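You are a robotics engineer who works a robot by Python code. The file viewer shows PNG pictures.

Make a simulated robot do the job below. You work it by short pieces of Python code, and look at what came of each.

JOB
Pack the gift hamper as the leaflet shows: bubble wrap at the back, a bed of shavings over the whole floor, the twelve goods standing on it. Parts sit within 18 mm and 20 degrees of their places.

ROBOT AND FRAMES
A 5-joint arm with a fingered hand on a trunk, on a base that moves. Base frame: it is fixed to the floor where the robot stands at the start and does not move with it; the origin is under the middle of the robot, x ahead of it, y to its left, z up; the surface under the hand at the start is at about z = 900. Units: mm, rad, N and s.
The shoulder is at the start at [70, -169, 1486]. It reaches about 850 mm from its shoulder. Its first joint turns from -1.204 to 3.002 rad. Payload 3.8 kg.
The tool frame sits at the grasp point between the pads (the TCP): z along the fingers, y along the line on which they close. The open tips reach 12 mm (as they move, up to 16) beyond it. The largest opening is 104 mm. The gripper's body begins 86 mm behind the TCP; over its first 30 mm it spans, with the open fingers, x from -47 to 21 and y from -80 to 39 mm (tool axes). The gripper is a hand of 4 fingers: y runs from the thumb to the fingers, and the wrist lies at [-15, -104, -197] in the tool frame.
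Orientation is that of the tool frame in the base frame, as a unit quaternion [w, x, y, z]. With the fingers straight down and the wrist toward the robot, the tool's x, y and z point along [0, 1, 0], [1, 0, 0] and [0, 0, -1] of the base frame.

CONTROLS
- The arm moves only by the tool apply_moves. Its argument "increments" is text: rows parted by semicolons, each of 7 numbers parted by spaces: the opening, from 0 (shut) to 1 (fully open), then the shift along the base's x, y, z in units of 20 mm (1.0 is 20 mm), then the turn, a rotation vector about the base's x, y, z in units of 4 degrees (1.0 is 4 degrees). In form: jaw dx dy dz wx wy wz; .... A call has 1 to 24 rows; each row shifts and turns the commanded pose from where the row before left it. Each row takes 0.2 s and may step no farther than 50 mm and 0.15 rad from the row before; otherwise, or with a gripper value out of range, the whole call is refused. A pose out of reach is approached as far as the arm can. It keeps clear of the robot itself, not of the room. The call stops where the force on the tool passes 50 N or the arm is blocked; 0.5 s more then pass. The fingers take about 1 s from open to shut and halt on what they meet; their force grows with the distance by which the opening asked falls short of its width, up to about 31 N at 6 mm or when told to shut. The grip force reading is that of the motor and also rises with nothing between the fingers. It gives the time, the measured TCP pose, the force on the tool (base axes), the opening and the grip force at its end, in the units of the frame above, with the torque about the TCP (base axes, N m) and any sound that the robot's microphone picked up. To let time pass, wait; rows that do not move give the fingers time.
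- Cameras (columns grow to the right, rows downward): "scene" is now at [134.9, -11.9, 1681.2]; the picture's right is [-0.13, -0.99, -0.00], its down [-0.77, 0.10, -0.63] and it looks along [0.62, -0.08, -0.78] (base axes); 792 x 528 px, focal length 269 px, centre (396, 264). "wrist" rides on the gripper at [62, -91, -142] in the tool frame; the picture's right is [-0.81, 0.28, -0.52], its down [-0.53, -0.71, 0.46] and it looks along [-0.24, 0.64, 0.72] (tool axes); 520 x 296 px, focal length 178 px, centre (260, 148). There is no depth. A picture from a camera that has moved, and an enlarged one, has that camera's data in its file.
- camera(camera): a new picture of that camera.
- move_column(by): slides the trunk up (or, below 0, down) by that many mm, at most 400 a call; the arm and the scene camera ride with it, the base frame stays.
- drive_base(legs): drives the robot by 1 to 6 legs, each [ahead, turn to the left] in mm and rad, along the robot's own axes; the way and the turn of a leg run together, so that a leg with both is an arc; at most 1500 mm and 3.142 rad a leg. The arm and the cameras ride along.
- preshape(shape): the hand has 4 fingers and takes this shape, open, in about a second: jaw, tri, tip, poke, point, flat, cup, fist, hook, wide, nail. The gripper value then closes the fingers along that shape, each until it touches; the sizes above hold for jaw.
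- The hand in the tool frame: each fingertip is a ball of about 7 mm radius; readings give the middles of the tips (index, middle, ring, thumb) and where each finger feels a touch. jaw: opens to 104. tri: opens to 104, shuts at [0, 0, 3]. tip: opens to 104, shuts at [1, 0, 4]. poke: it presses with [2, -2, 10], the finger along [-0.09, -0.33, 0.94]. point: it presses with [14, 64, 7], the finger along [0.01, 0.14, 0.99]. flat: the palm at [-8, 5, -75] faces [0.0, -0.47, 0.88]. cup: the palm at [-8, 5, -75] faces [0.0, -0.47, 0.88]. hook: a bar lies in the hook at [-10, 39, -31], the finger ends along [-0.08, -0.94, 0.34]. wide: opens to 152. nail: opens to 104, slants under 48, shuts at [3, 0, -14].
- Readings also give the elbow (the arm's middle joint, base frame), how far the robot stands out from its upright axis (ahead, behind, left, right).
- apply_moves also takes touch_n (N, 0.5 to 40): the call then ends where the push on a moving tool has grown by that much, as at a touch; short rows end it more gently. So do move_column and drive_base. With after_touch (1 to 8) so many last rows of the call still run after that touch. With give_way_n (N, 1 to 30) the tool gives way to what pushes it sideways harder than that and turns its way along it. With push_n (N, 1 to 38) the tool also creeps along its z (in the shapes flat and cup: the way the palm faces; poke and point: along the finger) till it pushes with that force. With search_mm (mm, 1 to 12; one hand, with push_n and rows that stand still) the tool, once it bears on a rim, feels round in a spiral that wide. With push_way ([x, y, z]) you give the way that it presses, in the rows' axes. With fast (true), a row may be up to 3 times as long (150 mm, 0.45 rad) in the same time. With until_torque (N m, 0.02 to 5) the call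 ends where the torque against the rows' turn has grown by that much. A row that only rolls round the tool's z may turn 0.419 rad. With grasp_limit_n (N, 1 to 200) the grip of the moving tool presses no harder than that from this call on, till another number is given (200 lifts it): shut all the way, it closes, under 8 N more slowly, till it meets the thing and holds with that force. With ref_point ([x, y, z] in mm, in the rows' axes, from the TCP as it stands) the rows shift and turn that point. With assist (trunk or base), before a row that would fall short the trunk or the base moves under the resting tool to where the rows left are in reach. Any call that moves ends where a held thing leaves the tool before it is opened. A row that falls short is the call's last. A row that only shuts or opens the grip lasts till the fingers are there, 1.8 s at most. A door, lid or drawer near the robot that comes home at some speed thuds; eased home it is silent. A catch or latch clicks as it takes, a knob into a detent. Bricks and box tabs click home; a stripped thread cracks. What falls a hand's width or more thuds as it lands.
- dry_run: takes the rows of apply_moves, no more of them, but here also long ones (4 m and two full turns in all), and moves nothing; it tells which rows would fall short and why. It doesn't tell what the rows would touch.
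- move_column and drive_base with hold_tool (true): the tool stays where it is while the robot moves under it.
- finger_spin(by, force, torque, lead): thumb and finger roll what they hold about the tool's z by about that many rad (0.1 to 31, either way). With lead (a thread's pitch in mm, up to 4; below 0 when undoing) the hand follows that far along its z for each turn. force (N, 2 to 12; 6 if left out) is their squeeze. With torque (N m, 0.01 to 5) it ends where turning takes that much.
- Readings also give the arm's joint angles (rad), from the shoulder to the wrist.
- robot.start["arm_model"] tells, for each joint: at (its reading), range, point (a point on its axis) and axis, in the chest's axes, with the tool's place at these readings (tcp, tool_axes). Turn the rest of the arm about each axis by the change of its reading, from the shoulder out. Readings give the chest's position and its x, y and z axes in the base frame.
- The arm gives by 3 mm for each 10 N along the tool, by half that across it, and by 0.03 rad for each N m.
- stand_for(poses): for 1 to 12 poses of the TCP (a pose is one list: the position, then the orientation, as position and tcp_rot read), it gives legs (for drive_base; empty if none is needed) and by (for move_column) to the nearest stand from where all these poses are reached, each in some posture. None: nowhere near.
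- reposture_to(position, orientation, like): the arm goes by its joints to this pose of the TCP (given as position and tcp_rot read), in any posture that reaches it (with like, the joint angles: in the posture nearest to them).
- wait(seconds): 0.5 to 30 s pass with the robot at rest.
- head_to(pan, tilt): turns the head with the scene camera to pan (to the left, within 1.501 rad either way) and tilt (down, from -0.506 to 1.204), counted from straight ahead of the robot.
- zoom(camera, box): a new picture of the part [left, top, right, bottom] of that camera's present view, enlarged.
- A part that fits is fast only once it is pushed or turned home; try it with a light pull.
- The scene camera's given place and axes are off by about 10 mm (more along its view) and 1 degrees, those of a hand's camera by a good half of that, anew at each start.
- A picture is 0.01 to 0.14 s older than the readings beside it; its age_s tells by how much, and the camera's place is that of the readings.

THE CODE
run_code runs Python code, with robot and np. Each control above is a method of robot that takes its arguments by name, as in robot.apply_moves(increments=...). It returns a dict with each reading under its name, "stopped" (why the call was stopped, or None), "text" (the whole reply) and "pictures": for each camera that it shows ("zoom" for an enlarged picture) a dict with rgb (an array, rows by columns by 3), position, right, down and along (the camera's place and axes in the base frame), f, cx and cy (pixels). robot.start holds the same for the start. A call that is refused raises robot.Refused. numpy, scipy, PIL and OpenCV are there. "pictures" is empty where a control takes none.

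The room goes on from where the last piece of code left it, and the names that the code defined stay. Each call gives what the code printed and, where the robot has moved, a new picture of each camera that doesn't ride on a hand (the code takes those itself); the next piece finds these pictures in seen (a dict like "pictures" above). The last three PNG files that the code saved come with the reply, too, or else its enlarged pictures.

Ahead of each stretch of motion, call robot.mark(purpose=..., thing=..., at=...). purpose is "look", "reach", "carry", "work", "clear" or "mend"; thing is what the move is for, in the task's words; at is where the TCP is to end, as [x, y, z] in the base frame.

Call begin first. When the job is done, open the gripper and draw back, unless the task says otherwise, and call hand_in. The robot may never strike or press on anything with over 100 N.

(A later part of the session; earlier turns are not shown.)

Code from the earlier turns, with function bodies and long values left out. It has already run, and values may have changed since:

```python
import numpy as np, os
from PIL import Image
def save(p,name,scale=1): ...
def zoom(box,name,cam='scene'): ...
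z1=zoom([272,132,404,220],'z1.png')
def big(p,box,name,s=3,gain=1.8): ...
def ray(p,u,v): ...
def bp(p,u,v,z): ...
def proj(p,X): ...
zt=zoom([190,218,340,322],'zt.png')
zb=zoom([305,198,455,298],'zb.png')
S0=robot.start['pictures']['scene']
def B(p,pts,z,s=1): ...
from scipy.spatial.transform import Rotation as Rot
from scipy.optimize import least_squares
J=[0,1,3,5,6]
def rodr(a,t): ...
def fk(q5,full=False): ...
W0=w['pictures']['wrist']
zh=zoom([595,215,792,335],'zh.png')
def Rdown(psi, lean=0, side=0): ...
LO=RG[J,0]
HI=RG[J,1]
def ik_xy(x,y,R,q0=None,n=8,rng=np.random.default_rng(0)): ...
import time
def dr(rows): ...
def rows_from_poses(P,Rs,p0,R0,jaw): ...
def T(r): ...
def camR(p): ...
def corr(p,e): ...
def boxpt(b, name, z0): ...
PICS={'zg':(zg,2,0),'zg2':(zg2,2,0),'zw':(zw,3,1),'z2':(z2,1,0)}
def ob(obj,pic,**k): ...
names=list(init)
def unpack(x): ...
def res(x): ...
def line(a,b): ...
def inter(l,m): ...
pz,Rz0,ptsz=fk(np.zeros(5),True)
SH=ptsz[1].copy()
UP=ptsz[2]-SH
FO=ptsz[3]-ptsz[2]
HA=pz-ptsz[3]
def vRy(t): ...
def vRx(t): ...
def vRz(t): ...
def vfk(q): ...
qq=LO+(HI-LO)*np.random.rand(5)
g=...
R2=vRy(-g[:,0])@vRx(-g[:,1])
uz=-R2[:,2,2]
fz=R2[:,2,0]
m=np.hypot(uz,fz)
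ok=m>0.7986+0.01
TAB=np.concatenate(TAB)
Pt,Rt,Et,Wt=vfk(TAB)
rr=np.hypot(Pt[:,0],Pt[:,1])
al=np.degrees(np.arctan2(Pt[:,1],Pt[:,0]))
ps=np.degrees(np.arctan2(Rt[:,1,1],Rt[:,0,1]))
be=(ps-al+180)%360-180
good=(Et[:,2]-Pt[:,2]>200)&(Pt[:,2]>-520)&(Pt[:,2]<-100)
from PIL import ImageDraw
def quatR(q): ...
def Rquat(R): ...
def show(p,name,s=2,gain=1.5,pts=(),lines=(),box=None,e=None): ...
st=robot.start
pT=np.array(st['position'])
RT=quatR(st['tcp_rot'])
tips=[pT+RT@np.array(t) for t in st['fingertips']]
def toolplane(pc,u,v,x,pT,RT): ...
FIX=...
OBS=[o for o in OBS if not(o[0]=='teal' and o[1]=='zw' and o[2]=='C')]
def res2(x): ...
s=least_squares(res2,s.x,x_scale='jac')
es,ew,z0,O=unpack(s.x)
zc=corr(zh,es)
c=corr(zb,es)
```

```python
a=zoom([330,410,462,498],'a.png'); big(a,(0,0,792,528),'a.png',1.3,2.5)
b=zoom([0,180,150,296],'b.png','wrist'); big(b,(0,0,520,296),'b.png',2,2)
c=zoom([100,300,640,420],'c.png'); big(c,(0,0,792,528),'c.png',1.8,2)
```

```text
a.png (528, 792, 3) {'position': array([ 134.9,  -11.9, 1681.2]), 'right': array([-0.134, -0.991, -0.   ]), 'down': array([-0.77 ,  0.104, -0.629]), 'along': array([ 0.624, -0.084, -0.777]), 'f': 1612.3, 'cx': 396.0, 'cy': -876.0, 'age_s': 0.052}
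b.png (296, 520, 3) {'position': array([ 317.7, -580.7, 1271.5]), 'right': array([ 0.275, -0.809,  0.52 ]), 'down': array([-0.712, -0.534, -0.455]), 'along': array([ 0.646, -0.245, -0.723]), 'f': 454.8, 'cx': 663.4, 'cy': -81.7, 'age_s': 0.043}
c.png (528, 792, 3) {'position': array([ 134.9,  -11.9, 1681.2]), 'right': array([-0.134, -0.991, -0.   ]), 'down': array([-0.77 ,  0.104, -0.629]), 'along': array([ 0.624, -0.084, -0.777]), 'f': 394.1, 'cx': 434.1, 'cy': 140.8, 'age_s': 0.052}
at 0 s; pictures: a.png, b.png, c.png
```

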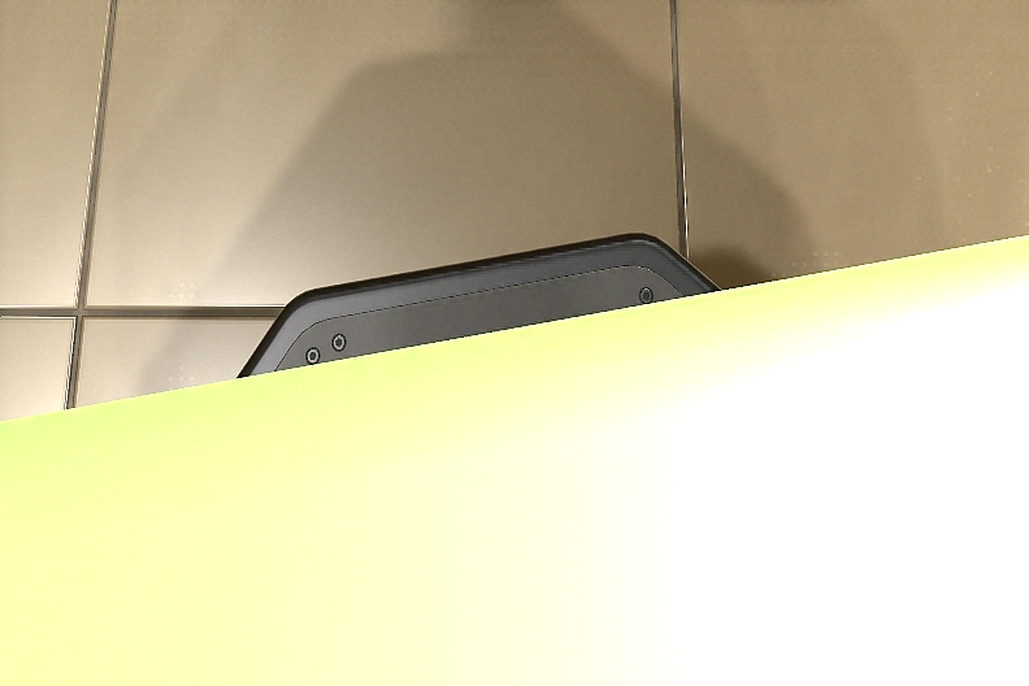

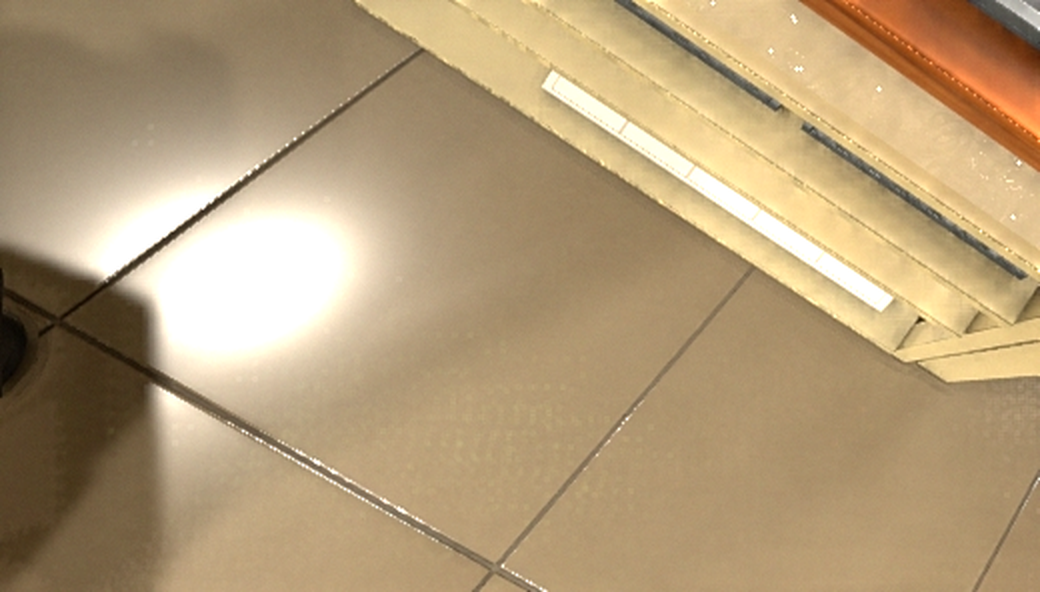

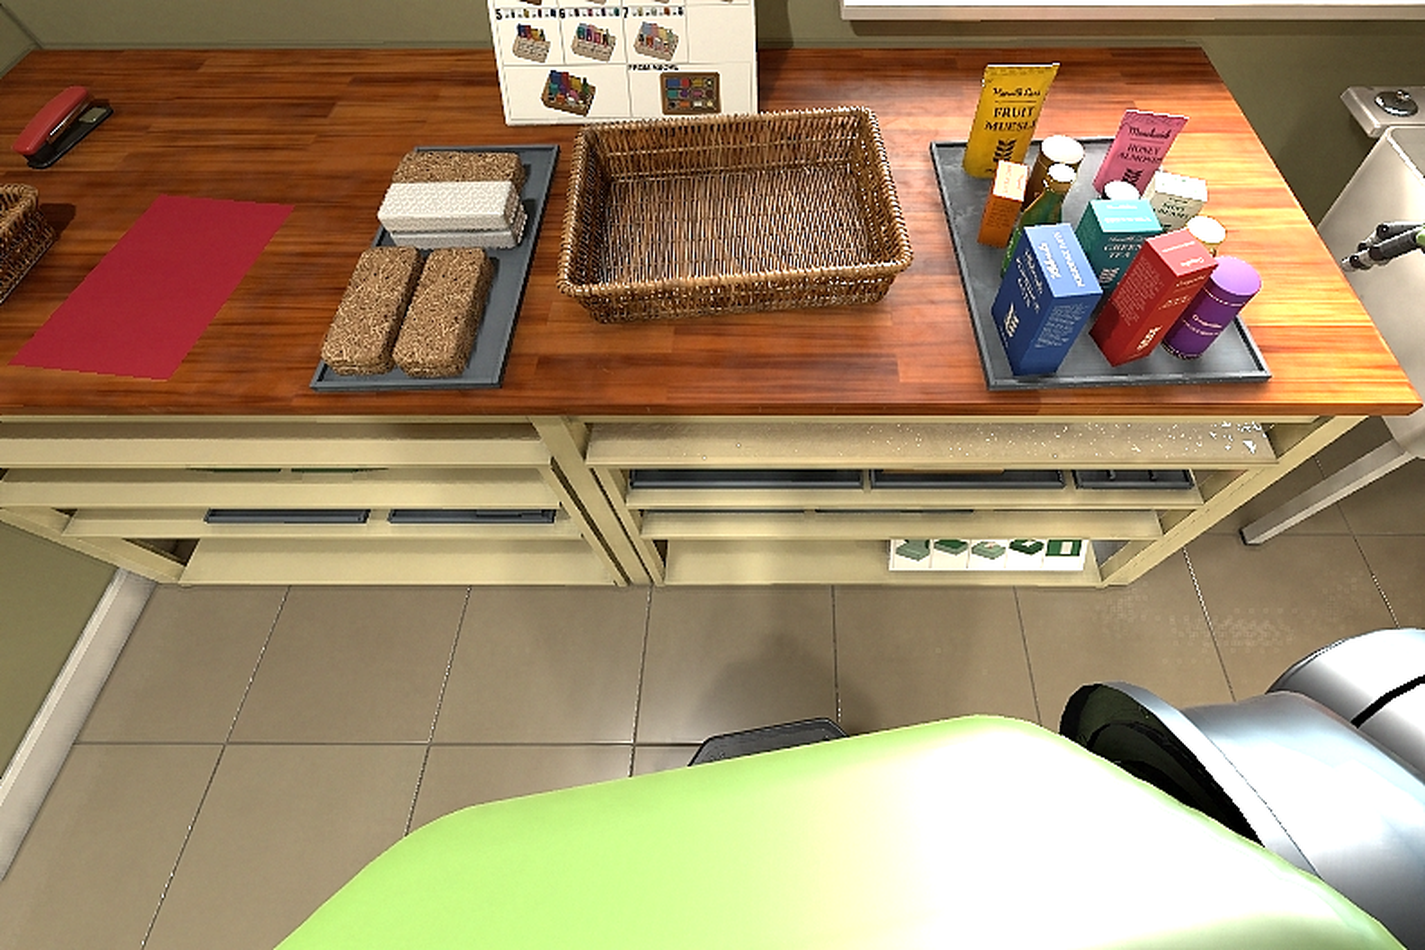

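```python
def wrap(a): return (a+np.pi)%(2*np.pi)-np.pi
def Rz(t): c,s=np.cos(t),np.sin(t); return np.array([[c,-s,0],[s,c,0],[0,0,1.]])
UP[1]=0;FO[1]=0
Lu=np.hypot(UP[0],UP[2]);Lf=np.hypot(FO[0],FO[2]); au=np.arctan2(UP[0],-UP[2]);af=np.arctan2(FO[0],-FO[2])
HT=Rz0.T@HA; AT=Rz0.T@np.array([0,0,-1.])
def vik(p,R,br):
    # chest-frame pose(s) -> q, out-of-plane angle (0 if exactly reachable), valid
    W=p-R@HT; a=R@AT; d=W-SH; D=np.linalg.norm(d,axis=-1)
    c=(D**2-Lu**2-Lf**2)/(2*Lu*Lf); val=np.abs(c)<1
    q4=np.arccos(np.clip(c,-1,1))+au-af
    vx=UP[0]+Lf*np.sin(q4+af); vz=UP[2]-Lf*np.cos(q4+af)
    s2=d[...,1]/vz; val&=np.abs(s2)<1
    q2=np.arcsin(np.clip(s2,-1,1)); 
    if br: q2=np.pi-q2
    q1=wrap(np.arctan2(d[...,0],-d[...,2])-np.arctan2(vx,-vz*np.cos(q2)))
    R2=vRy(-q1)@vRx(-q2); al=np.einsum('...ji,...j->...i',R2,a)
    q6=wrap(np.arctan2(al[...,0],-al[...,2])-q4)
    M=np.swapaxes(R2@vRy(-(q4+q6)),-1,-2)@R@Rz0.T
    q7=-np.arctan2(M[...,1,0]-M[...,0,1],M[...,0,0]+M[...,1,1])
    q=np.stack([q1,q2,q4,q6,q7],-1)
    return q,np.arcsin(np.clip(al[...,1],-1,1)),val
MG=np.array([0.06,0.08,0.12,0.08,0.1])
def inlim(q): return np.all((q>LO+MG)&(q<HI-MG),axis=-1)
def solve_theta(bx,by,cz,p,R,ths=np.radians(np.arange(-60,130,1.0))):
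    out=[]
    def ev(t,br):
        Rb=vRz(-t); return vik(Rb@(np.asarray(p)-[bx,by,cz]),Rb@R,br)
    for br in (0,1):
        q,e,v=ev(ths,br)
        for i in np.where(v[:-1]&v[1:]&(e[:-1]*e[1:]<0))[0]:
            t=ths[i]+(ths[i+1]-ths[i])*e[i]/(e[i]-e[i+1]); qq,ee,vv=ev(np.array([t]),br)
            if inlim(qq[0]) and abs(ee[0])<0.01: out.append((t,qq[0]))
    return out
def solve_cz(bx,by,th,p,R,czs=np.arange(1000,1700,3.0)):
    out=[]; Rb=Rz(-th)
    def ev(c,br):
        P=(np.asarray(p)-np.stack([0*c+bx,0*c+by,c],-1))@Rb.T; return vik(P,np.broadcast_to(Rb@R,(len(c),3,3)),br)
    for br in (0,1):
        q,e,v=ev(czs,br)
        for i in np.where(v[:-1]&v[1:]&(e[:-1]*e[1:]<0))[0]:
            c=czs[i]+(czs[i+1]-czs[i])*e[i]/(e[i]-e[i+1]); qq,ee,vv=ev(np.array([c]),br)
            if inlim(qq[0]) and abs(ee[0])<0.01: out.append((c,qq[0]))
    return out
qq=np.array([-.3,1.,1.2,.3,1.]);pp,RR,_,_=vfk(qq);print(vik(pp,RR,0))
CA=np.radians(-8.0)
def uv2xy(u,v): return (Rz(CA)@[u,v,0])[:2]
def xy2uv(x,y): return (Rz(-CA)@[x,y,0])[:2]
c=corr(S0,es); print('cabinet foot',[xy2uv(*bp(c,u/2,v/2,0)[:2]) for u,v in [(340,780),(1040,780)]],'edge',xy2uv(553,220))
BK=np.array([800.,-48]); BA=np.radians(-2.7)
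def bk(a,b,z): return np.r_[BK+(Rz(BA)@[b,-a,0])[:2],z]
tg={'bw':([845,340,957],-7),'A':([935,345,940],-8),'B':([712,415,940],82),'C':([698,325,940],82),
'bl':(bk(-91,80,925),-2.7),'br':(bk(91,80,925),-2.7),'ml':(bk(-91,0,920),-2.7),'mr':(bk(91,0,920),-2.7),'fl':(bk(-91,-80,920),-2.7),'fr':(bk(91,-80,920),-2.7)}
for v in (250,400,500,600,700):
    bx,by=uv2xy(195,v); print('--- v',v)
    for n,(p,ps) in tg.items():
        sol=[(cz,np.degrees(t)) for cz in range(1060,1481,30) for t,q in solve_theta(bx,by,cz,p,Rdown(np.radians(ps))) if q[2]>0.25]
        print(n,' '.join('%d:%d'%s for s in sol))
```

```text
(array([-0.3,  1. ,  1.2,  0.3,  1. ]), np.float64(-1.176569147665063e-08), np.True_)
cabinet foot [array([ 556.693, 1320.084]), array([ 531.309, -722.26 ])] edge [517.    294.822]
--- v 250
bw 1270:47 1300:48 1330:49 1360:50 1390:52 1420:54 1450:57 1480:59
A 1150:46 1180:45 1210:46 1240:46 1270:46 1300:47 1330:48 1360:49 1390:51 1420:53 1450:55 1480:57
B 1150:47 1180:49 1210:50 1240:53 1270:56 1300:59 1330:63 1420:75 1450:79 1480:83
C 1120:36 1150:37 1180:39 1210:40 1240:43 1270:45 1300:48 1330:52 1420:65 1450:69 1480:74
bl 1060:-2 1060:110 1090:-2 1090:111 1120:-2 1150:-2 1180:-2 1210:-2 1240:-2 1270:-2 1300:-1 1330:-1 1360:-1 1390:-1 1420:-1 1450:-1 1450:59 1480:-1 1480:63
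br 1060:84 1090:85 1120:86 1150:87 1180:88 1210:88 1240:8 1240:88 1270:13 1270:88 1300:19 1300:87 1330:26 1330:86 1360:84 1390:39 1390:82 1420:46 1420:79 1450:52
ml 1150:-2 1180:-2 1210:-1 1240:-1 1270:-1 1300:-1 1330:-1 1360:-1 1390:-1 1420:-1 1420:47 1450:-1 1450:50 1480:-1 1480:51
mr 1150:88 1180:88 1210:88 1240:1 1240:88 1270:6 1270:88 1300:11 1300:87 1330:17 1330:86 1360:23 1360:85 1390:83 1420:34 1420:81 1450:38 1450:79 1480:42 1480:76
fl 1210:-1 1240:-1 1270:-1 1300:-1 1330:-1 1360:-1 1390:-1 1390:38 1420:-1 1420:39 1450:-1 1450:38 1480:0 1480:36
fr 1240:-3 1240:85 1270:0 1270:85 1300:5 1300:84 1330:11 1330:83 1360:81 1390:20 1420:24 1450:28 1480:31
--- v 400
bw 1240:26 1270:27 1300:27 1330:29 1360:30 1390:32 1420:34 1450:37 1480:40
A 1150:26 1180:26 1210:26 1240:27 1270:27 1300:28 1330:29 1360:30 1390:31 1420:33 1450:35 1480:38
B 1120:30 1150:31 1180:32 1210:33 1240:35 1270:38 1300:41 1330:45 1420:58 1450:63 1480:68
C 1090:19 1120:19 1150:20 1180:21 1210:22 1240:24 1270:27 1300:30 1330:33 1360:37 1420:47 1450:53 1480:59
bl 1060:89 1090:90 1120:91 1150:92 1180:93 1210:93 1240:93 1270:10 1270:92 1300:92 1330:91 1360:31 1360:89 1390:87 1420:43 1420:85 1450:49 1450:82 1480:54
br 1060:59 1090:-1 1090:61 1120:0 1120:63 1150:2 1150:64 1180:5 1180:64 1210:9 1210:64 1240:14 1240:63 1270:19 1330:33
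ml 1120:-32 1150:-31 1180:-31 1180:92 1210:-32 1210:92 1240:-32 1240:92 1270:-33 1270:5 1270:91 1300:11 1300:90 1330:17 1330:89 1360:23 1360:88 1390:86 1420:33 1420:84 1450:37 1450:82 1480:40
mr 1060:64 1090:66 1120:-9 1120:67 1150:-7 1150:68 1180:-4 1180:68 1210:-1 1210:69 1240:2 1240:69 1270:6 1270:68 1300:11 1300:67 1330:66 1360:64 1390:28 1420:35
fl 1150:-32 1180:-33 1210:-33 1240:-3 1270:1 1270:87 1300:6 1300:86 1330:12 1390:21 1420:25 1450:28 1480:30
fr 1150:-14 1180:-12 1180:68 1210:-9 1210:68 1240:-6 1240:68 1270:-2 1270:68 1300:1 1300:67 1330:5 1330:66 1360:65 1390:15 1390:64 1420:20 1420:62 1450:26 1450:59 1480:31
--- v 500
bw 1240:10 1270:10 1300:11 1330:11 1360:12 1390:13 1420:15 1450:17 1480:19 1480:58
A 1120:12 1150:12 1180:12 1210:12 1240:12 1270:12 1300:13 1330:14 1360:14 1390:15 1420:17 1450:18 1480:20
B 1060:18 1090:18 1120:18 1150:19 1180:20 1210:21 1240:23 1270:26 1300:29 1330:32 1360:36 1420:46 1450:52 1480:58
C 1060:8 1090:8 1120:8 1150:9 1180:10 1210:11 1240:13 1270:15 1300:18 1330:21 1360:25
bl 1060:74 1090:76 1120:77 1150:78 1180:0 1180:79 1210:3 1210:79 1240:7 1240:79 1270:12 1270:79 1300:18 1300:78 1330:24 1330:77 1360:75 1390:37 1420:43 1450:53
br 1060:11 1090:12 1120:14 1150:19
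ml 1150:79 1180:80 1210:-3 1210:80 1240:0 1240:80 1270:4 1270:79 1300:8 1300:79 1330:14 1330:78 1360:76 1390:24 1390:75 1420:29 1420:73 1450:34 1450:70 1480:39 1480:67
mr 1060:-7 1060:46 1090:-6 1090:48 1120:-4 1120:49 1150:-1 1150:50 1180:1 1180:50 1210:4 1210:50 1240:9 1270:14
fl 1210:-10 1240:-7 1240:77 1270:-3 1270:76 1300:1 1300:76 1330:5 1330:75 1360:74 1390:72 1420:19 1420:70 1450:23 1450:68 1480:27
fr 1060:-17 1090:-16 1090:51 1120:-14 1120:52 1150:-12 1150:53 1180:-10 1180:54 1210:-7 1210:54 1240:-3 1240:54 1270:0 1270:53 1300:5 1300:52 1330:50 1360:16 1390:24
--- v 600
bw 1180:-7 1210:-7 1240:-7 1270:-7 1300:-7 1330:-7 1360:-7 1390:-7 1420:-7 1450:-7 1450:42 1480:-7 1480:45
A 1060:-3 1060:106 1090:-3 1090:108 1120:-3 1150:-3 1180:-3 1210:-3 1240:-3 1270:-3 1300:-3 1330:-3 1360:-3 1390:-2 1420:-2 1450:-2 1480:-1 1480:62
B 1060:7 1090:7 1120:7 1150:8 1180:9 1210:10 1240:12 1270:14 1300:17 1330:20 1360:25
C 1060:-1 1090:-1 1120:0 1150:0 1180:0 1210:1 1240:3 1270:5 1300:8 1330:11 1360:16
bl 1060:-4 1060:58 1090:-3 1090:60 1120:-1 1120:61 1150:1 1150:62 1180:4 1180:62 1210:7 1210:62 1240:12 1240:62 1270:17 1300:23 1330:31
br 
ml 1090:63 1120:-10 1120:65 1150:-8 1150:66 1180:-5 1180:66 1210:-2 1210:66 1240:0 1240:66 1270:5 1270:66 1300:9 1300:65 1330:64 1360:62 1390:26 1420:33
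mr 
fl 1120:-18 1150:-16 1180:-14 1180:65 1210:-11 1210:65 1240:-8 1240:65 1270:-4 1270:65 1300:0 1300:65 1330:64 1360:63 1390:13 1390:61 1420:19 1420:59 1450:24 1450:56 1480:30
fr 1060:-7 1090:-5 1120:-3 1150:-1 1180:2 1210:8
--- v 700
bw 1090:-27 1120:-27 1150:-26 1180:-26 1210:-26 1210:94 1240:-26 1240:94 1270:-27 1270:93 1300:-27 1300:93 1330:-28 1330:6 1330:92 1360:-29 1360:91 1390:-30 1390:22 1390:90 1420:-31 1420:88 1450:-33 1450:33 1450:86 1480:-37 1480:37 1480:84
A 1060:-25 1060:92 1090:-23 1090:93 1120:-23 1120:95 1150:-22 1150:96 1180:-22 1180:96 1210:-22 1210:97 1240:-22 1240:97 1270:-22 1270:96 1300:-23 1300:96 1330:-23 1330:95 1360:-24 1360:93 1390:92 1420:43 1420:90 1450:49 1450:87 1480:55 1480:83
B 1060:-1 1090:-1 1120:-1 1150:0 1180:0 1210:1 1240:2 1270:5 1300:7 1330:11 1360:15
C 1060:-8 1090:-8 1120:-7 1150:-7 1180:-6 1210:-4 1240:-3 1270:0 1300:2 1330:5 1480:74
bl 1060:10 1090:11 1120:13 1150:18
br 
ml 1060:-8 1060:43 1090:-7 1090:45 1120:-5 1120:46 1150:-2 1150:47 1180:0 1180:47 1210:3 1240:8 1270:13 1300:21
mr 
fl 1060:-18 1090:-17 1090:48 1120:-15 1120:49 1150:-13 1150:50 1180:-11 1180:51 1210:-8 1210:51 1240:-4 1240:51 1270:0 1270:50 1300:49 1360:15 1390:24
fr
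at 0 s; pictures: none, as the robot has not moved
```

```python
np.set_printoptions(precision=2,suppress=True,linewidth=170)
for v in (250,330):
  bx,by=uv2xy(195,v); print('--- v',v)
  for n,(p,ps) in tg.items():
    for cz in (1240,1300,1360,1420):
        for t,q in solve_theta(bx,by,cz,p,Rdown(np.radians(ps))):
            _,_,E,W=vfk(q); Ew=Rz(t)@E+[bx,by,cz]
            print(n,cz,'th %.0f'%np.degrees(t),q,'elbow u,v,z',xy2uv(*Ew[:2]).round(),round(Ew[2]))
```

```text
--- v 250
bw 1300 th 48 [ 0.27  0.52  1.92 -1.8   0.93] elbow u,v,z [574. 209.] 1024
bw 1360 th 51 [ 0.14  0.55  1.83 -1.62  1.03] elbow u,v,z [564. 191.] 1077
bw 1420 th 55 [ 0.03  0.58  1.71 -1.45  1.15] elbow u,v,z [560. 182.] 1137
A 1240 th 46 [ 0.56  0.52  1.58 -1.71  0.77] elbow u,v,z [616. 259.] 1006
A 1300 th 48 [ 0.46  0.52  1.51 -1.56  0.84] elbow u,v,z [602. 247.] 1049
A 1360 th 50 [ 0.37  0.53  1.41 -1.4   0.91] elbow u,v,z [593. 240.] 1098
A 1420 th 53 [ 0.29  0.56  1.27 -1.22  1.  ] elbow u,v,z [588. 241.] 1153
B 1240 th 53 [-0.76  2.22  2.16 -0.21  1.84] elbow u,v,z [692. 242.] 1369
B 1300 th 59 [-0.86  1.98  2.11 -0.28  1.67] elbow u,v,z [713. 241.] 1365
B 1420 th 76 [-0.94  1.37  1.87 -0.23  1.28] elbow u,v,z [697. 227.] 1356
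C 1240 th 43 [-0.74  2.19  2.24 -0.18  1.68] elbow u,v,z [683. 145.] 1366
C 1300 th 49 [-0.87  1.96  2.18 -0.25  1.5 ] elbow u,v,z [702. 143.] 1361
C 1420 th 65 [-0.98  1.37  1.94 -0.19  1.13] elbow u,v,z [684. 134.] 1357
bl 1240 th -2 [ 0.67  0.01  1.48 -1.5   0.01] elbow u,v,z [515. 111.] 992
bl 1300 th -2 [ 0.6   0.01  1.38 -1.34  0.01] elbow u,v,z [497. 109.] 1036
bl 1360 th -2 [ 0.56  0.01  1.24 -1.15  0.01] elbow u,v,z [486. 108.] 1088
bl 1420 th -2 [ 0.55  0.01  1.04 -0.94  0.01] elbow u,v,z [485. 108.] 1147
br 1240 th 8 [-1.06  2.4   1.42 -0.02  2.56] elbow u,v,z [597. -48.] 1337
br 1240 th 88 [ 2.39  2.35  0.9  -1.47 -1.05] elbow u,v,z [616. 183.] 1086
br 1300 th 19 [-1.09  2.07  1.41 -0.1   2.4 ] elbow u,v,z [613. -59.] 1349
br 1300 th 87 [ 2.46  2.37  0.79 -1.32 -1.11] elbow u,v,z [609. 181.] 1131
br 1360 th 84 [ 2.5   2.38  0.62 -1.15 -1.18] elbow u,v,z [604. 168.] 1181
br 1420 th 46 [-0.96  1.28  1.07  0.01  1.99] elbow u,v,z [602. -32.] 1341
br 1420 th 79 [ 2.53  2.36  0.36 -0.92 -1.26] elbow u,v,z [598. 137.] 1241
ml 1240 th -2 [ 0.46  0.01  1.85 -1.66  0.01] elbow u,v,z [459. 105.] 949
ml 1300 th -2 [ 0.37  0.01  1.75 -1.48  0.01] elbow u,v,z [432. 102.] 994
ml 1360 th -2 [ 0.31  0.01  1.62 -1.28  0.01] elbow u,v,z [414. 100.] 1046
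ml 1420 th -2 [ 0.28  0.01  1.45 -1.08  0.02] elbow u,v,z [405.  99.] 1102
ml 1420 th 48 [-1.    1.34  1.76 -0.69  2.07] elbow u,v,z [619. -15.] 1353
mr 1240 th 2 [-0.98  2.43  1.72 -0.22  2.49] elbow u,v,z [557. -84.] 1359
mr 1240 th 89 [ 2.56  2.41  1.26 -1.7  -1.18] elbow u,v,z [598. 203.] 1045
mr 1300 th 12 [-1.03  2.1   1.7  -0.3   2.31] elbow u,v,z [ 571. -105.] 1363
mr 1300 th 88 [ 2.64  2.43  1.18 -1.57 -1.25] elbow u,v,z [591. 208.] 1088
mr 1360 th 24 [-1.02  1.7   1.61 -0.31  2.09] elbow u,v,z [ 566. -115.] 1358
mr 1360 th 85 [ 2.72  2.44  1.06 -1.42 -1.33] elbow u,v,z [585. 207.] 1135
mr 1420 th 34 [-0.94  1.34  1.43 -0.24  1.86] elbow u,v,z [ 548. -104.] 1349
mr 1420 th 82 [ 2.77  2.45  0.9  -1.26 -1.42] elbow u,v,z [580. 195.] 1187
fl 1240 th -2 [ 0.27  0.01  2.16 -1.79  0.01] elbow u,v,z [403.  99.] 921
fl 1300 th -2 [ 0.16  0.01  2.06 -1.57  0.02] elbow u,v,z [366.  95.] 970
fl 1360 th -2 [ 0.08  0.01  1.93 -1.36  0.02] elbow u,v,z [341.  92.] 1024
fl 1420 th -1 [ 0.04  0.02  1.76 -1.15  0.03] elbow u,v,z [327.  90.] 1082
fl 1420 th 39 [-0.81  1.06  1.99 -0.89  1.63] elbow u,v,z [516. -89.] 1285
fr 1240 th -4 [-0.91  2.41  1.97 -0.38  2.4 ] elbow u,v,z [ 512. -123.] 1371
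fr 1240 th 86 [ 2.7   2.44  1.56 -1.92 -1.31] elbow u,v,z [587. 206.] 1019
fr 1300 th 6 [-0.98  2.06  1.94 -0.47  2.18] elbow u,v,z [ 520. -152.] 1365
fr 1300 th 84 [ 2.79  2.46  1.48 -1.79 -1.4 ] elbow u,v,z [580. 217.] 1062
fr 1360 th 82 [ 2.88  2.47  1.38 -1.64 -1.49] elbow u,v,z [575. 222.] 1110
fr 1420 th 25 [-0.9   1.3   1.69 -0.41  1.68] elbow u,v,z [ 477. -158.] 1340
--- v 330
bw 1300 th 38 [ 0.25  0.45  1.99 -1.77  0.78] elbow u,v,z [544. 235.] 1011
bw 1360 th 41 [ 0.12  0.49  1.9  -1.59  0.88] elbow u,v,z [530. 215.] 1066
bw 1420 th 45 [-0.    0.54  1.79 -1.4   1.01] elbow u,v,z [527. 202.] 1128
A 1240 th 36 [ 0.55  0.44  1.65 -1.71  0.64] elbow u,v,z [596. 286.] 993
A 1300 th 38 [ 0.44  0.45  1.59 -1.55  0.71] elbow u,v,z [580. 273.] 1036
A 1360 th 40 [ 0.35  0.47  1.49 -1.38  0.78] elbow u,v,z [569. 265.] 1085
A 1420 th 43 [ 0.27  0.49  1.36 -1.21  0.86] elbow u,v,z [564. 263.] 1140
B 1240 th 44 [-0.74  2.2   2.23 -0.18  1.7 ] elbow u,v,z [685. 237.] 1366
B 1300 th 50 [-0.86  1.96  2.17 -0.25  1.52] elbow u,v,z [704. 235.] 1362
B 1420 th 67 [-0.97  1.37  1.93 -0.2   1.15] elbow u,v,z [687. 226.] 1357
C 1240 th 33 [-0.74  2.19  2.25 -0.09  1.54] elbow u,v,z [658. 143.] 1365
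C 1300 th 39 [-0.87  1.97  2.2  -0.16  1.37] elbow u,v,z [677. 141.] 1363
C 1420 th 56 [-1.02  1.39  1.95 -0.11  1.02] elbow u,v,z [663. 141.] 1364
bl 1240 th -17 [ 0.79 -0.15  1.23 -1.39 -0.18] elbow u,v,z [501. 162.] 1025
bl 1240 th 102 [ 2.47  2.46  1.16 -1.55 -0.95] elbow u,v,z [594. 352.] 1052
bl 1300 th -18 [ 0.74 -0.16  1.1  -1.21 -0.2 ] elbow u,v,z [488. 162.] 1073
bl 1300 th 101 [ 2.55  2.47  1.08 -1.41 -1.02] elbow u,v,z [587. 356.] 1095
bl 1360 th -20 [ 0.74 -0.18  0.89 -1.   -0.22] elbow u,v,z [484. 159.] 1133
bl 1360 th 99 [ 2.62  2.48  0.96 -1.26 -1.1 ] elbow u,v,z [583. 354.] 1143
bl 1420 th 48 [-1.03  1.39  1.39 -0.31  2.14] elbow u,v,z [630.  75.] 1364
bl 1420 th 95 [ 2.68  2.47  0.8  -1.09 -1.19] elbow u,v,z [582. 341.] 1195
br 1240 th 10 [-1.03  2.18  1.27  0.14  2.37] elbow u,v,z [575. -15.] 1314
br 1240 th 77 [ 2.34  2.25  0.68 -1.39 -1.12] elbow u,v,z [618. 187.] 1114
br 1300 th 21 [-1.05  1.87  1.22  0.1   2.22] elbow u,v,z [586. -17.] 1325
br 1300 th 75 [ 2.38  2.27  0.52 -1.22 -1.18] elbow u,v,z [610. 177.] 1163
br 1420 th 54 [-0.86  1.07  0.52  0.44  1.86] elbow u,v,z [591.  80.] 1291
br 1420 th 57 [-0.83  1.03  0.41  0.51  1.86] elbow u,v,z [594.  97.] 1281
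ml 1240 th -18 [ 0.56 -0.16  1.64 -1.58 -0.22] elbow u,v,z [446. 170.] 972
ml 1300 th -19 [ 0.49 -0.17  1.53 -1.4  -0.25] elbow u,v,z [424. 173.] 1019
ml 1360 th -20 [ 0.45 -0.19  1.37 -1.21 -0.28] elbow u,v,z [410. 174.] 1073
ml 1360 th 29 [-1.08  1.79  1.84 -0.59  2.26] elbow u,v,z [615.  19.] 1370
ml 1420 th -23 [ 0.46 -0.21  1.13 -0.98 -0.32] elbow u,v,z [407. 173.] 1137
ml 1420 th 39 [-0.95  1.33  1.68 -0.53  1.93] elbow u,v,z [577.   8.] 1349
mr 1240 th 1 [-0.96  2.25  1.56 -0.04  2.31] elbow u,v,z [524. -55.] 1337
mr 1240 th 79 [ 2.49  2.34  1.05 -1.64 -1.24] elbow u,v,z [601. 210.] 1069
mr 1300 th 11 [-1.    1.96  1.52 -0.1   2.15] elbow u,v,z [533. -66.] 1345
mr 1300 th 78 [ 2.56  2.37  0.95 -1.5  -1.31] elbow u,v,z [593. 211.] 1113
mr 1360 th 75 [ 2.61  2.39  0.81 -1.34 -1.38] elbow u,v,z [584. 203.] 1161
mr 1420 th 32 [-0.91  1.29  1.2   0.    1.79] elbow u,v,z [527. -38.] 1340
mr 1420 th 71 [ 2.64  2.39  0.59 -1.15 -1.46] elbow u,v,z [574. 182.] 1216
fl 1240 th -19 [ 0.38 -0.18  1.96 -1.72 -0.27] elbow u,v,z [392. 180.] 941
fl 1300 th -21 [ 0.29 -0.2   1.85 -1.53 -0.32] elbow u,v,z [362. 187.] 990
fl 1300 th 11 [-1.06  2.24  2.15 -0.77  2.44] elbow u,v,z [592.   7.] 1377
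fl 1360 th -23 [ 0.24 -0.22  1.69 -1.32 -0.37] elbow u,v,z [342. 194.] 1045
fl 1420 th -26 [ 0.23 -0.26  1.47 -1.11 -0.43] elbow u,v,z [334. 198.] 1108
fl 1420 th 31 [-0.86  1.17  1.9  -0.71  1.64] elbow u,v,z [491. -50.] 1311
fr 1240 th -6 [-0.9   2.26  1.8  -0.18  2.22] elbow u,v,z [467. -91.] 1352
fr 1240 th 77 [ 2.61  2.39  1.34 -1.86 -1.37] elbow u,v,z [586. 213.] 1040
fr 1300 th 2 [-0.95  1.98  1.76 -0.24  2.05] elbow u,v,z [ 474. -108.] 1354
fr 1300 th 76 [ 2.7   2.42  1.26 -1.73 -1.44] elbow u,v,z [579. 220.] 1083
fr 1360 th 12 [-0.96  1.64  1.66 -0.24  1.85] elbow u,v,z [ 469. -111.] 1350
fr 1360 th 74 [ 2.77  2.44  1.14 -1.58 -1.52] elbow u,v,z [572. 221.] 1130
fr 1420 th 21 [-0.9   1.32  1.49 -0.17  1.65] elbow u,v,z [458. -94.] 1345
fr 1420 th 70 [ 2.82  2.45  0.99 -1.42 -1.6 ] elbow u,v,z [563. 212.] 1181
at 0 s; pictures: none, as the robot has not moved
```

```python
def opts(bx,by,th,p,psi,s,lift,emin=1090):
    o=[]
    for cz,q in solve_cz(bx,by,th,p,Rdown(np.radians(psi),0,np.radians(s)),np.arange(1120,1490-lift,6.)):
        _,_,E,W=vfk(q)
        if E[2]+cz>emin and q[0]<1.5 and q[2]>0.4: o.append((round(cz),q))
    return o
pairs=[('bw','bl'),('bw','br'),('A','bl'),('A','br'),('B','bl'),('B','br'),('B','ml'),('B','mr'),('B','fl'),('B','fr')]
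t0=time.time()
for v in (150,200,250,300,350,400,450):
    bx,by=uv2xy(195,v)
    for th in range(0,75,8):
        F={(n,s):opts(bx,by,np.radians(th),*tg[n],s,60) for n in tg for s in (-15,-8,0,8,15,22)}
        out=[]
        for a,b in pairs:
            ss=[s for s in (-15,-8,0,8,15,22) if F[a,s] and F[b,s]]
            if ss: out.append('%s>%s%s'%(a,b,str(ss).replace(' ','')))
        if len(out)>=4: print(v,th,len(out),' '.join(out))
print(time.time()-t0)
```

```text
350 40 5 bw>br[0] A>br[0] B>bl[15,22] B>br[-8,0,8,15,22] B>mr[15,22]
400 32 4 A>bl[0] B>bl[0] B>ml[0,8] B>mr[-8,0,8]
400 40 6 bw>bl[22] bw>br[-8] A>br[-8] B>bl[8,15,22] B>br[-8,0,8] B>mr[8,15]
450 24 4 A>bl[0] A>br[0] B>br[-8] B>mr[-8]
450 32 5 bw>bl[22] B>bl[15,22] B>ml[-8,0,22] B>mr[-8,0,8,15] B>fr[8,15]
450 40 7 bw>bl[15] bw>br[-15] A>bl[22] A>br[-15] B>bl[0,8,15,22] B>br[-8] B>mr[-8,0]
5.770803451538086
at 0 s; pictures: none, as the robot has not moved
```

```python
ST=robot.start
def upd(r):
    global ST
    if 'joint angles' in r: ST=r
    return r
def curq(): return np.array(ST['joint angles'])[J]
def curbase():
    c=np.array(ST['chest position']); ax=np.array(ST['chest axes']); return np.array([c[0],c[1],c[2],np.arctan2(ax[0][1],ax[0][0])])
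def wfk(q,b):
    p,R,E,W=vfk(q); Rb=Rz(b[3]); return p@Rb.T+b[:3],Rb@R,E@Rb.T+b[:3],W@Rb.T+b[:3]
def ik_near(p,R,b,q0,w=(1,1,1),reg=0.02):
    w=np.array(w,float)
    def f(q):
        pp,RR,_,_=wfk(q,b); return np.r_[(pp-p)/2,Rot.from_matrix(RR@R.T).as_rotvec()*w*10,(q-q0)*reg]
    return least_squares(f,np.clip(q0,LO+MG/2+1e-4,HI-MG/2-1e-4),bounds=(LO+MG/2,HI-MG/2)).x
def fmt(rows): return '; '.join(' '.join('%.4f'%x for x in r) for r in rows)
def brief(r):
    keys=['stopped','time_s','position','tcp_rot','force','finger_gap','finger_force','joint angles','robot x, y, heading','chest position']
    print({k:r[k] for k in keys if k in r}); 
    for k in r:
        if k not in keys+['text','pictures','torque','shape','fingertips','elbow','trunk travel left (down, up)','stands out','chest axes','head pan, tilt']: print('  ',k,':',r[k])
from scipy.interpolate import CubicSpline, PchipInterpolator
def time_path(Qd,b,step=36,rstep=0.11,nmin=2):
    # resample a dense joint path into rows with an eased start and end
    P,R,_,_=wfk(Qd,b)
    dp=np.linalg.norm(np.diff(P,axis=0),axis=1)/step
    dr_=Rot.from_matrix(R[1:]@np.swapaxes(R[:-1],1,2)).magnitude()/rstep
    dq=np.abs(np.diff(Qd,axis=0)).max(1)/0.17
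    s=np.r_[0,np.cumsum(np.maximum(np.maximum(dp,dr_),dq))+1e-9*np.arange(1,len(Qd))]
    n=max(nmin,int(np.ceil(s[-1]+0.9)))
    wts=np.ones(n)
    if n>=4: wts[0]=0.65;wts[-1]=0.45
    t=np.cumsum(wts)/wts.sum()*s[-1]
    return np.stack([np.interp(t,s,Qd[:,k]) for k in range(5)],1)
def jrows(Qs,q0,b,jaw):
    P,R,_,_=wfk(Qs,b); p0,R0,_,_=wfk(q0,b)
    return rows_from_poses(P,R,p0,R0,jaw)
b=curbase(); q=curq(); p,R,_,_=wfk(q,b); print(p,ST['position'])
q1=ik_near(np.array([330,-560,1225.]),R,b,q,w=(1,1,0.6)); p1,R1,E1,_=wfk(q1,b); print(q1,p1,R1,E1)
Qs=time_path(np.linspace(q,q1,30),b); rows=jrows(Qs,q,b,1); print(np.array(rows)); print(wfk(Qs,b)[0]); T(dr(rows))
c=corr(z1,es); 
print(bp(c,120,498,900)); 
for z in (1150,1200,1250): print(bp(c,51,50,z),bp(c,679,42,z))
```

```text
[ 408.43 -642.09 1130.67] [407.9, -643.6, 1129.8]
[-0.88  1.75  0.83  1.51  1.52] [ 330.52 -560.68 1224.63] [[-0.58  0.8  -0.15]
 [ 0.7   0.58  0.42]
 [ 0.42  0.14 -0.9 ]] [ 135.06 -503.09 1501.89]
[[ 1.   -0.17  0.38  0.2   0.53  0.1   0.74]
 [ 1.   -0.32  0.58  0.38  0.82  0.12  1.14]
 [ 1.   -0.38  0.57  0.45  0.82  0.08  1.14]
 [ 1.   -0.44  0.54  0.53  0.83  0.04  1.14]
 [ 1.   -0.49  0.52  0.6   0.83  0.    1.14]
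 [ 1.   -0.55  0.48  0.66  0.84 -0.03  1.13]
 [ 1.   -0.6   0.44  0.73  0.85 -0.07  1.12]
 [ 1.   -0.65  0.4   0.78  0.86 -0.1   1.11]
 [ 1.   -0.31  0.16  0.37  0.39 -0.05  0.49]]
[[ 404.95 -634.46 1134.71]
 [ 398.59 -622.85 1142.22]
 [ 391.02 -611.53 1151.28]
 [ 382.28 -600.64 1161.81]
 [ 372.42 -590.31 1173.75]
 [ 361.49 -580.67 1187.02]
 [ 349.53 -571.84 1201.54]
 [ 336.62 -563.92 1217.22]
 [ 330.52 -560.68 1224.63]]
every row is in reach
[1090.7  292.4  900. ]
[1255.04  277.17 1150.  ] [1196.73 -141.84 1150.  ]
[1147.99  248.29 1200.  ] [1095.21 -131.01 1200.  ]
[1040.94  219.41 1250.  ] [ 993.69 -120.18 1250.  ]
at 0 s; pictures: scene
```

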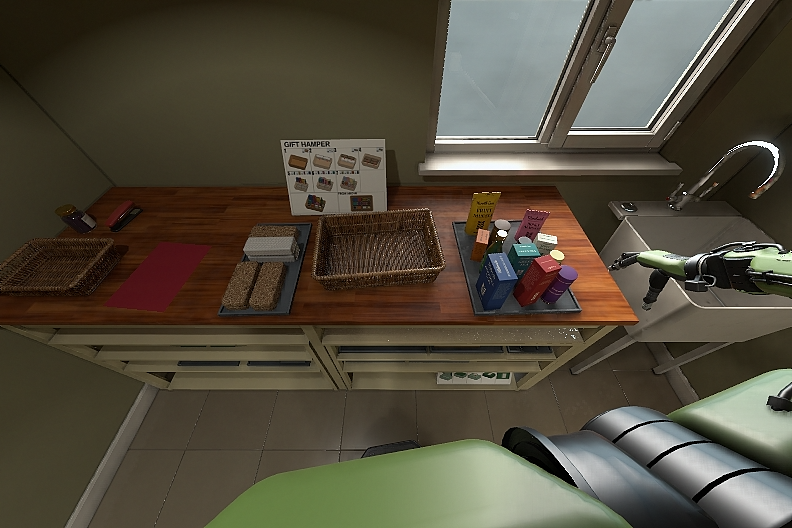

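```python
bx,by=uv2xy(195,400); th=np.radians(31)
print(bx,by,[(c,q) for c,q in solve_cz(bx,by,th,[845,340,957],Rdown(np.radians(-7)))])
qg=[q for c,q in solve_cz(bx,by,th,[845,340,957],Rdown(np.radians(-7))) if c<1480][0]
pg,Rg,_,_=vfk(qg); b0=np.array([0,0,0,0.])
for dz in (60,100,130):
    qa=ik_near(pg+[0,0,dz],Rg,b0,qg); pa,Ra,Ea,_=vfk(qa); print(dz,qa,pa,np.degrees(Rot.from_matrix(Ra@Rg.T).as_rotvec()),Ea)
b=curbase(); q=curq()
qa=ik_near(pg+[0,0,130],Rg,b0,qg)
Qd=np.linspace(q,qa,40); Qs=time_path(Qd,b); print(np.c_[wfk(Qs,b)[0],wfk(Qs,b)[2]]); rows=jrows(Qs,q,b,1); T(dr(rows))
```

```text
248.7715137886324 368.96847280941535 [(np.float64(1369.8032685717214), array([ 0.12,  0.41,  1.9 , -1.51,  0.72]))]
60 [ 0.2   0.44  2.02 -1.71  0.7 ] [ 496.16 -331.88 -352.81] [-1.78  0.05 -0.93] [ 159.95 -312.43 -295.7 ]
100 [ 0.28  0.45  2.08 -1.85  0.67] [ 496.17 -331.87 -312.81] [-2.76  0.24 -1.49] [ 182.11 -315.78 -286.34]
130 [ 0.35  0.45  2.11 -1.94  0.64] [ 496.17 -331.85 -282.81] [-3.33  0.44 -1.85] [ 201.18 -317.48 -277.21]
[[ 410.79 -647.53 1127.51  125.93 -505.01 1494.1 ]
 [ 414.71 -654.07 1122.48  108.19 -507.53 1481.75]
 [ 419.15 -657.85 1117.27   91.42 -508.42 1465.99]
 [ 424.35 -658.09 1111.94   76.27 -507.29 1446.44]
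 [ 430.56 -653.75 1106.79   63.75 -503.68 1423.01]
 [ 437.58 -644.47 1102.54   55.43 -497.57 1397.55]
 [ 445.41 -630.23 1099.68   51.7  -489.01 1370.99]
 [ 453.96 -611.13 1098.7    52.68 -478.07 1344.16]
 [ 463.03 -587.38 1100.11   58.34 -464.84 1317.87]
 [ 472.25 -559.33 1104.4    68.55 -449.4  1292.93]
 [ 481.01 -527.88 1111.86   82.77 -432.12 1270.4 ]
 [ 488.24 -496.27 1121.73   99.06 -414.65 1252.17]
 [ 493.8  -464.94 1133.58  116.63 -397.1  1237.7 ]
 [ 497.61 -434.04 1147.13  135.04 -379.45 1226.52]
 [ 499.61 -403.63 1162.11  153.98 -361.67 1218.29]
 [ 499.7  -373.79 1178.32  173.22 -343.71 1212.75]
 [ 497.8  -344.58 1195.55  192.58 -325.54 1209.75]
 [ 496.27 -331.65 1203.59  201.28 -317.28 1209.19]]
every row is in reach
at 0 s; pictures: scene
```

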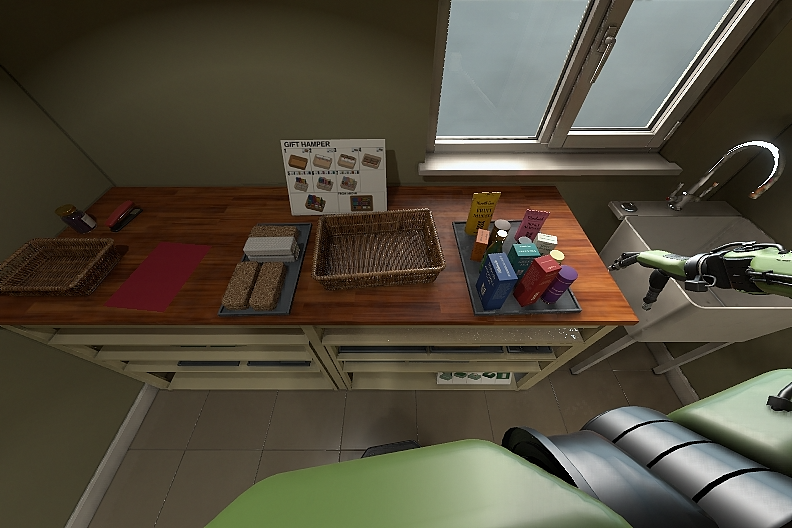

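```python
def Box(x,y,yaw,d,w,z0,z1): return dict(t='b',x=x,y=y,yaw=yaw,d=d,w=w,z0=z0,z1=z1)
def Cyl(x,y,r,z0,z1): return dict(t='c',x=x,y=y,yaw=0,r=r,d=2*r,w=2*r,z0=z0,z1=z1)
def sdf(o,P):
    dx=P[...,0]-o['x'];dy=P[...,1]-o['y'];dz=np.abs(P[...,2]-(o['z0']+o['z1'])/2)-(o['z1']-o['z0'])/2
    if o['t']=='c': e=np.stack([np.hypot(dx,dy)-o['r'],dz],-1)
    else:
        c,s=np.cos(o['yaw']),np.sin(o['yaw']); a=c*dx+s*dy; b_=-s*dx+c*dy
        if o['t']=='k':  # basket: sloping walls
            f=np.clip((P[...,2]-o['z0'])/(o['z1']-o['z0']),0,1)
            ins=np.maximum(np.abs(a)-(o['d']/2+16*f),np.abs(b_)-(o['w']/2+16*f))
            e=np.stack([np.abs(ins-7.5)-7.5,dz],-1)
        elif o['t']=='p': # pouch: tapers to the top
            f=np.clip((P[...,2]-o['z0'])/(o['z1']-o['z0']),0,1)
            e=np.stack([np.abs(a)-np.maximum(o['d']/2*(1-f**2),1.5),np.abs(b_)-o['w']/2,dz],-1)
        else: e=np.stack([np.abs(a)-o['d']/2,np.abs(b_)-o['w']/2,dz],-1)
    return np.linalg.norm(np.maximum(e,0),axis=-1)+np.minimum(e.max(-1),0)
def seg(a,b,r0,r1,n): 
    t=np.linspace(0,1,n)[:,None]; return np.c_[np.array(a)*(1-t)+np.array(b)*t,r0*(1-t)+r1*t]
def hand_spheres(g):
    y=g/2+7; S=[]
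    for x,bul in ((6,0),(-11,7),(-28,3)):
        k=(104-g)/104
        pip=np.array([x,44-14*k+bul,-33]); dip=np.array([x,52+(y-59)*0.72+bul*0.7,-12]); tip=np.array([x,y,4 if x>-20 else 0])
        S+=[seg([x,27,-74],pip,11,9.5,5),seg(pip,dip,9,8,3),seg(dip,tip,8,7,3)]
    tj=np.array([0,-51-(y-59)*0.85,-18]); tm=np.array([0,-39-(y-59)*0.45,-47])
    S+=[seg([0,-y,2],tj,7.5,10,4),seg(tj,tm,10,12,4),seg(tm,[0,-27,-71],15,18,3)]
    for x in (2,-26): S.append(seg([x,15,-82],[x*0.7-4,-40,-115],20,24,4))
    S+=[seg([-14,-50,-125],[-15,-104,-197],36,48,4),seg([62,-93,-146],[66,-104,-160],22,24,2)]
    return np.concatenate(S)
def robot_spheres(Q,b,g,held=None):
    Q=np.atleast_2d(Q); P,R,E,W=wfk(Q,b); H=hand_spheres(g)
    if held is not None: H=np.concatenate([H,held])
    C=P[:,None]+np.einsum('nij,kj->nki',R,H[:,:3]); r=H[:,3]
    S=Rz(b[3])@SH+b[:3]; t=np.linspace(0,1,7)[None,:,None]
    A1=S*(1-t)+E[:,None]*t; A2=E[:,None]*(1-t)+W[:,None]*t
    return np.concatenate([C,A1,A2],1),np.r_[r,np.linspace(72,62,7),np.linspace(62,50,7)]
def clear(Q,b,g,held=None,skip=(),top=4):
    C,r=robot_spheres(Q,b,g,held); out=[]
    for n,o in WORLD.items():
        if n in skip: continue
        d=sdf(o,C)-r; i=np.unravel_index(d.argmin(),d.shape); out.append((round(float(d.min()),1),n,int(i[0]),int(i[1])))
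    return sorted(out)[:top]
WORLD={}
cx,cy=uv2xy(517+360,250); WORLD['counter']=Box(cx,cy,CA,720,2100,0,903)
cx,cy=uv2xy(1235+50,0); WORLD['wall']=Box(cx,cy,CA,100,4000,0,2500)
cx,cy=uv2xy(1200,-700); WORLD['sill']=Box(cx,cy,CA,150,1200,950,1030)
WORLD['leaflet']=Box(1125,75,CA,130,440,900,1205)
WORLD['basket']=dict(Box(BK[0],BK[1],BA,250,376,906,998),t='k')
for n in ('blue','red','teal','orange','mint','yellow','pink'):
    o=O[n]; WORLD[n]=Box(o[0],o[1],o[2],o[3],o[4],z0,z0+o[5])
WORLD['yellow']['t']='p';WORLD['pink']['t']='p'
for n in ('purple','honey','black','brown'):
    o=O[n]; WORLD[n]=Cyl(o[0],o[1],27,z0,z0+o[5])
WORLD['bottle']=Cyl(635,-425,26,z0,1105)
WORLD['bwS']=Box(845,340,CA,75,175,904,980);WORLD['A']=Box(935,345,CA,78,178,904,955);WORLD['BC']=Box(705,370,CA,178,160,904,955)
def bez(pts,t):
    pts=[np.array(p,float)[None] for p in pts]; t=t[:,None]
    while len(pts)>1: pts=[pts[i]*(1-t)+pts[i+1]*t for i in range(len(pts)-1)]
    return pts[0]
def cart_path(q0,q1,b,ctrl=(),n=41,wt=0.0,qv=None):
    p0,R0,_,_=wfk(q0,b);p1,R1,_,_=wfk(q1,b); t=np.linspace(0,1,n)
    Pp=bez([p0,*ctrl,p1],t); s=np.r_[0,np.cumsum(np.linalg.norm(np.diff(Pp,axis=0),axis=1))]; s=s/max(s[-1],1e-9)
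    Ql=bez([q0,q1] if qv is None else [q0,qv,q1],s); out=[q0]; d=np.zeros(5)
    up=R0.T@[0,0,1.]; up1=R1.T@[0,0,1.]
    for k in range(1,n-1):
        u=up*(1-s[k])+up1*s[k]
        def f(q):
            pp,RR,_,_=wfk(q,b); return np.r_[(pp-Pp[k])/10,q-Ql[k],wt*(RR@u)[:2]]
        q=least_squares(f,np.clip(Ql[k]+d,LO+MG/2+1e-4,HI-MG/2-1e-4),bounds=(LO+MG/2,HI-MG/2)).x; d=q-Ql[k]; out.append(q)
    return np.array(out+[q1])
qa=ik_near(pg+[0,0,110],Rg,b0,qg)
Qd=cart_path(q,qa,b,[[440,-560,1215]]); Qs=time_path(Qd,b); print(np.c_[wfk(Qs,b)[0],Qs]); print(clear(Qd,b,104)); rows=jrows(Qs,q,b,1); T(dr(rows))
for t in np.radians([10,20,30,40,50,62]): print(clear(qa,np.array([0,0,b[2],t]),104,top=2))
```

```text
[[ 411.01 -635.48 1136.98   -0.87    1.71    1.09    0.52    1.74]
 [ 416.31 -621.23 1148.32   -0.79    1.66    1.09    0.6     1.7 ]
 [ 422.83 -602.43 1159.92   -0.72    1.62    1.1     0.68    1.66]
 [ 430.24 -579.64 1170.37   -0.67    1.59    1.12    0.74    1.62]
 [ 438.51 -552.79 1179.05   -0.62    1.56    1.17    0.78    1.56]
 [ 447.78 -521.26 1185.64   -0.57    1.54    1.24    0.79    1.5 ]
 [ 457.42 -487.22 1189.58   -0.54    1.52    1.33    0.76    1.43]
 [ 466.86 -452.92 1191.     -0.52    1.5     1.43    0.68    1.35]
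 [ 476.2  -418.57 1190.3    -0.52    1.49    1.56    0.55    1.26]
 [ 483.33 -393.54 1188.48   -0.53    1.52    1.69    0.39    1.18]
 [ 494.4  -391.61 1188.52   -0.51    1.5     1.77    0.22    1.14]
 [ 509.27 -403.71 1190.85   -0.45    1.42    1.8     0.06    1.11]
 [ 520.5  -415.17 1193.41   -0.4     1.35    1.84   -0.1     1.08]
 [ 528.08 -425.24 1195.63   -0.35    1.27    1.87   -0.27    1.05]
 [ 532.16 -433.16 1197.13   -0.29    1.2     1.91   -0.43    1.02]
 [ 533.03 -438.26 1197.65   -0.24    1.12    1.95   -0.59    0.99]
 [ 531.04 -439.92 1197.16   -0.18    1.05    1.98   -0.76    0.96]
 [ 526.59 -437.67 1195.77   -0.13    0.97    2.02   -0.92    0.93]
 [ 520.05 -431.2  1193.77   -0.08    0.89    2.06   -1.08    0.9 ]
 [ 511.74 -420.33 1191.58   -0.02    0.82    2.09   -1.24    0.87]
 [ 501.93 -405.11 1189.69    0.03    0.74    2.13   -1.41    0.84]
 [ 490.74 -385.74 1188.68    0.09    0.67    2.16   -1.57    0.81]
 [ 488.34 -363.99 1187.42    0.17    0.58    2.16   -1.71    0.75]
 [ 493.76 -341.97 1184.88    0.26    0.49    2.11   -1.83    0.69]
 [ 496.27 -331.66 1183.59    0.3     0.45    2.09   -1.88    0.66]]
[(80.9, 'purple', 0, 10), (84.1, 'red', 10, 10), (93.3, 'blue', 35, 33), (104.7, 'bottle', 40, 10)]
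Traceback (most recent call last):
  File "code21", line 73, in <module>
    Qd=cart_path(q,qa,b,[[440,-560,1215]]); Qs=time_path(Qd,b); print(np.c_[wfk(Qs,b)[0],Qs]); print(clear(Qd,b,104)); rows=jrows(Qs,q,b,1); T(dr(rows))
                                                                                                                                               ~~^^^^^^
  File "code7", line 4, in dr
    r=robot.dry_run(increments=s); return r
Refused: the rows must be a list of 1 to 24 entries
at 0 s; pictures: none, as the robot has not moved
```

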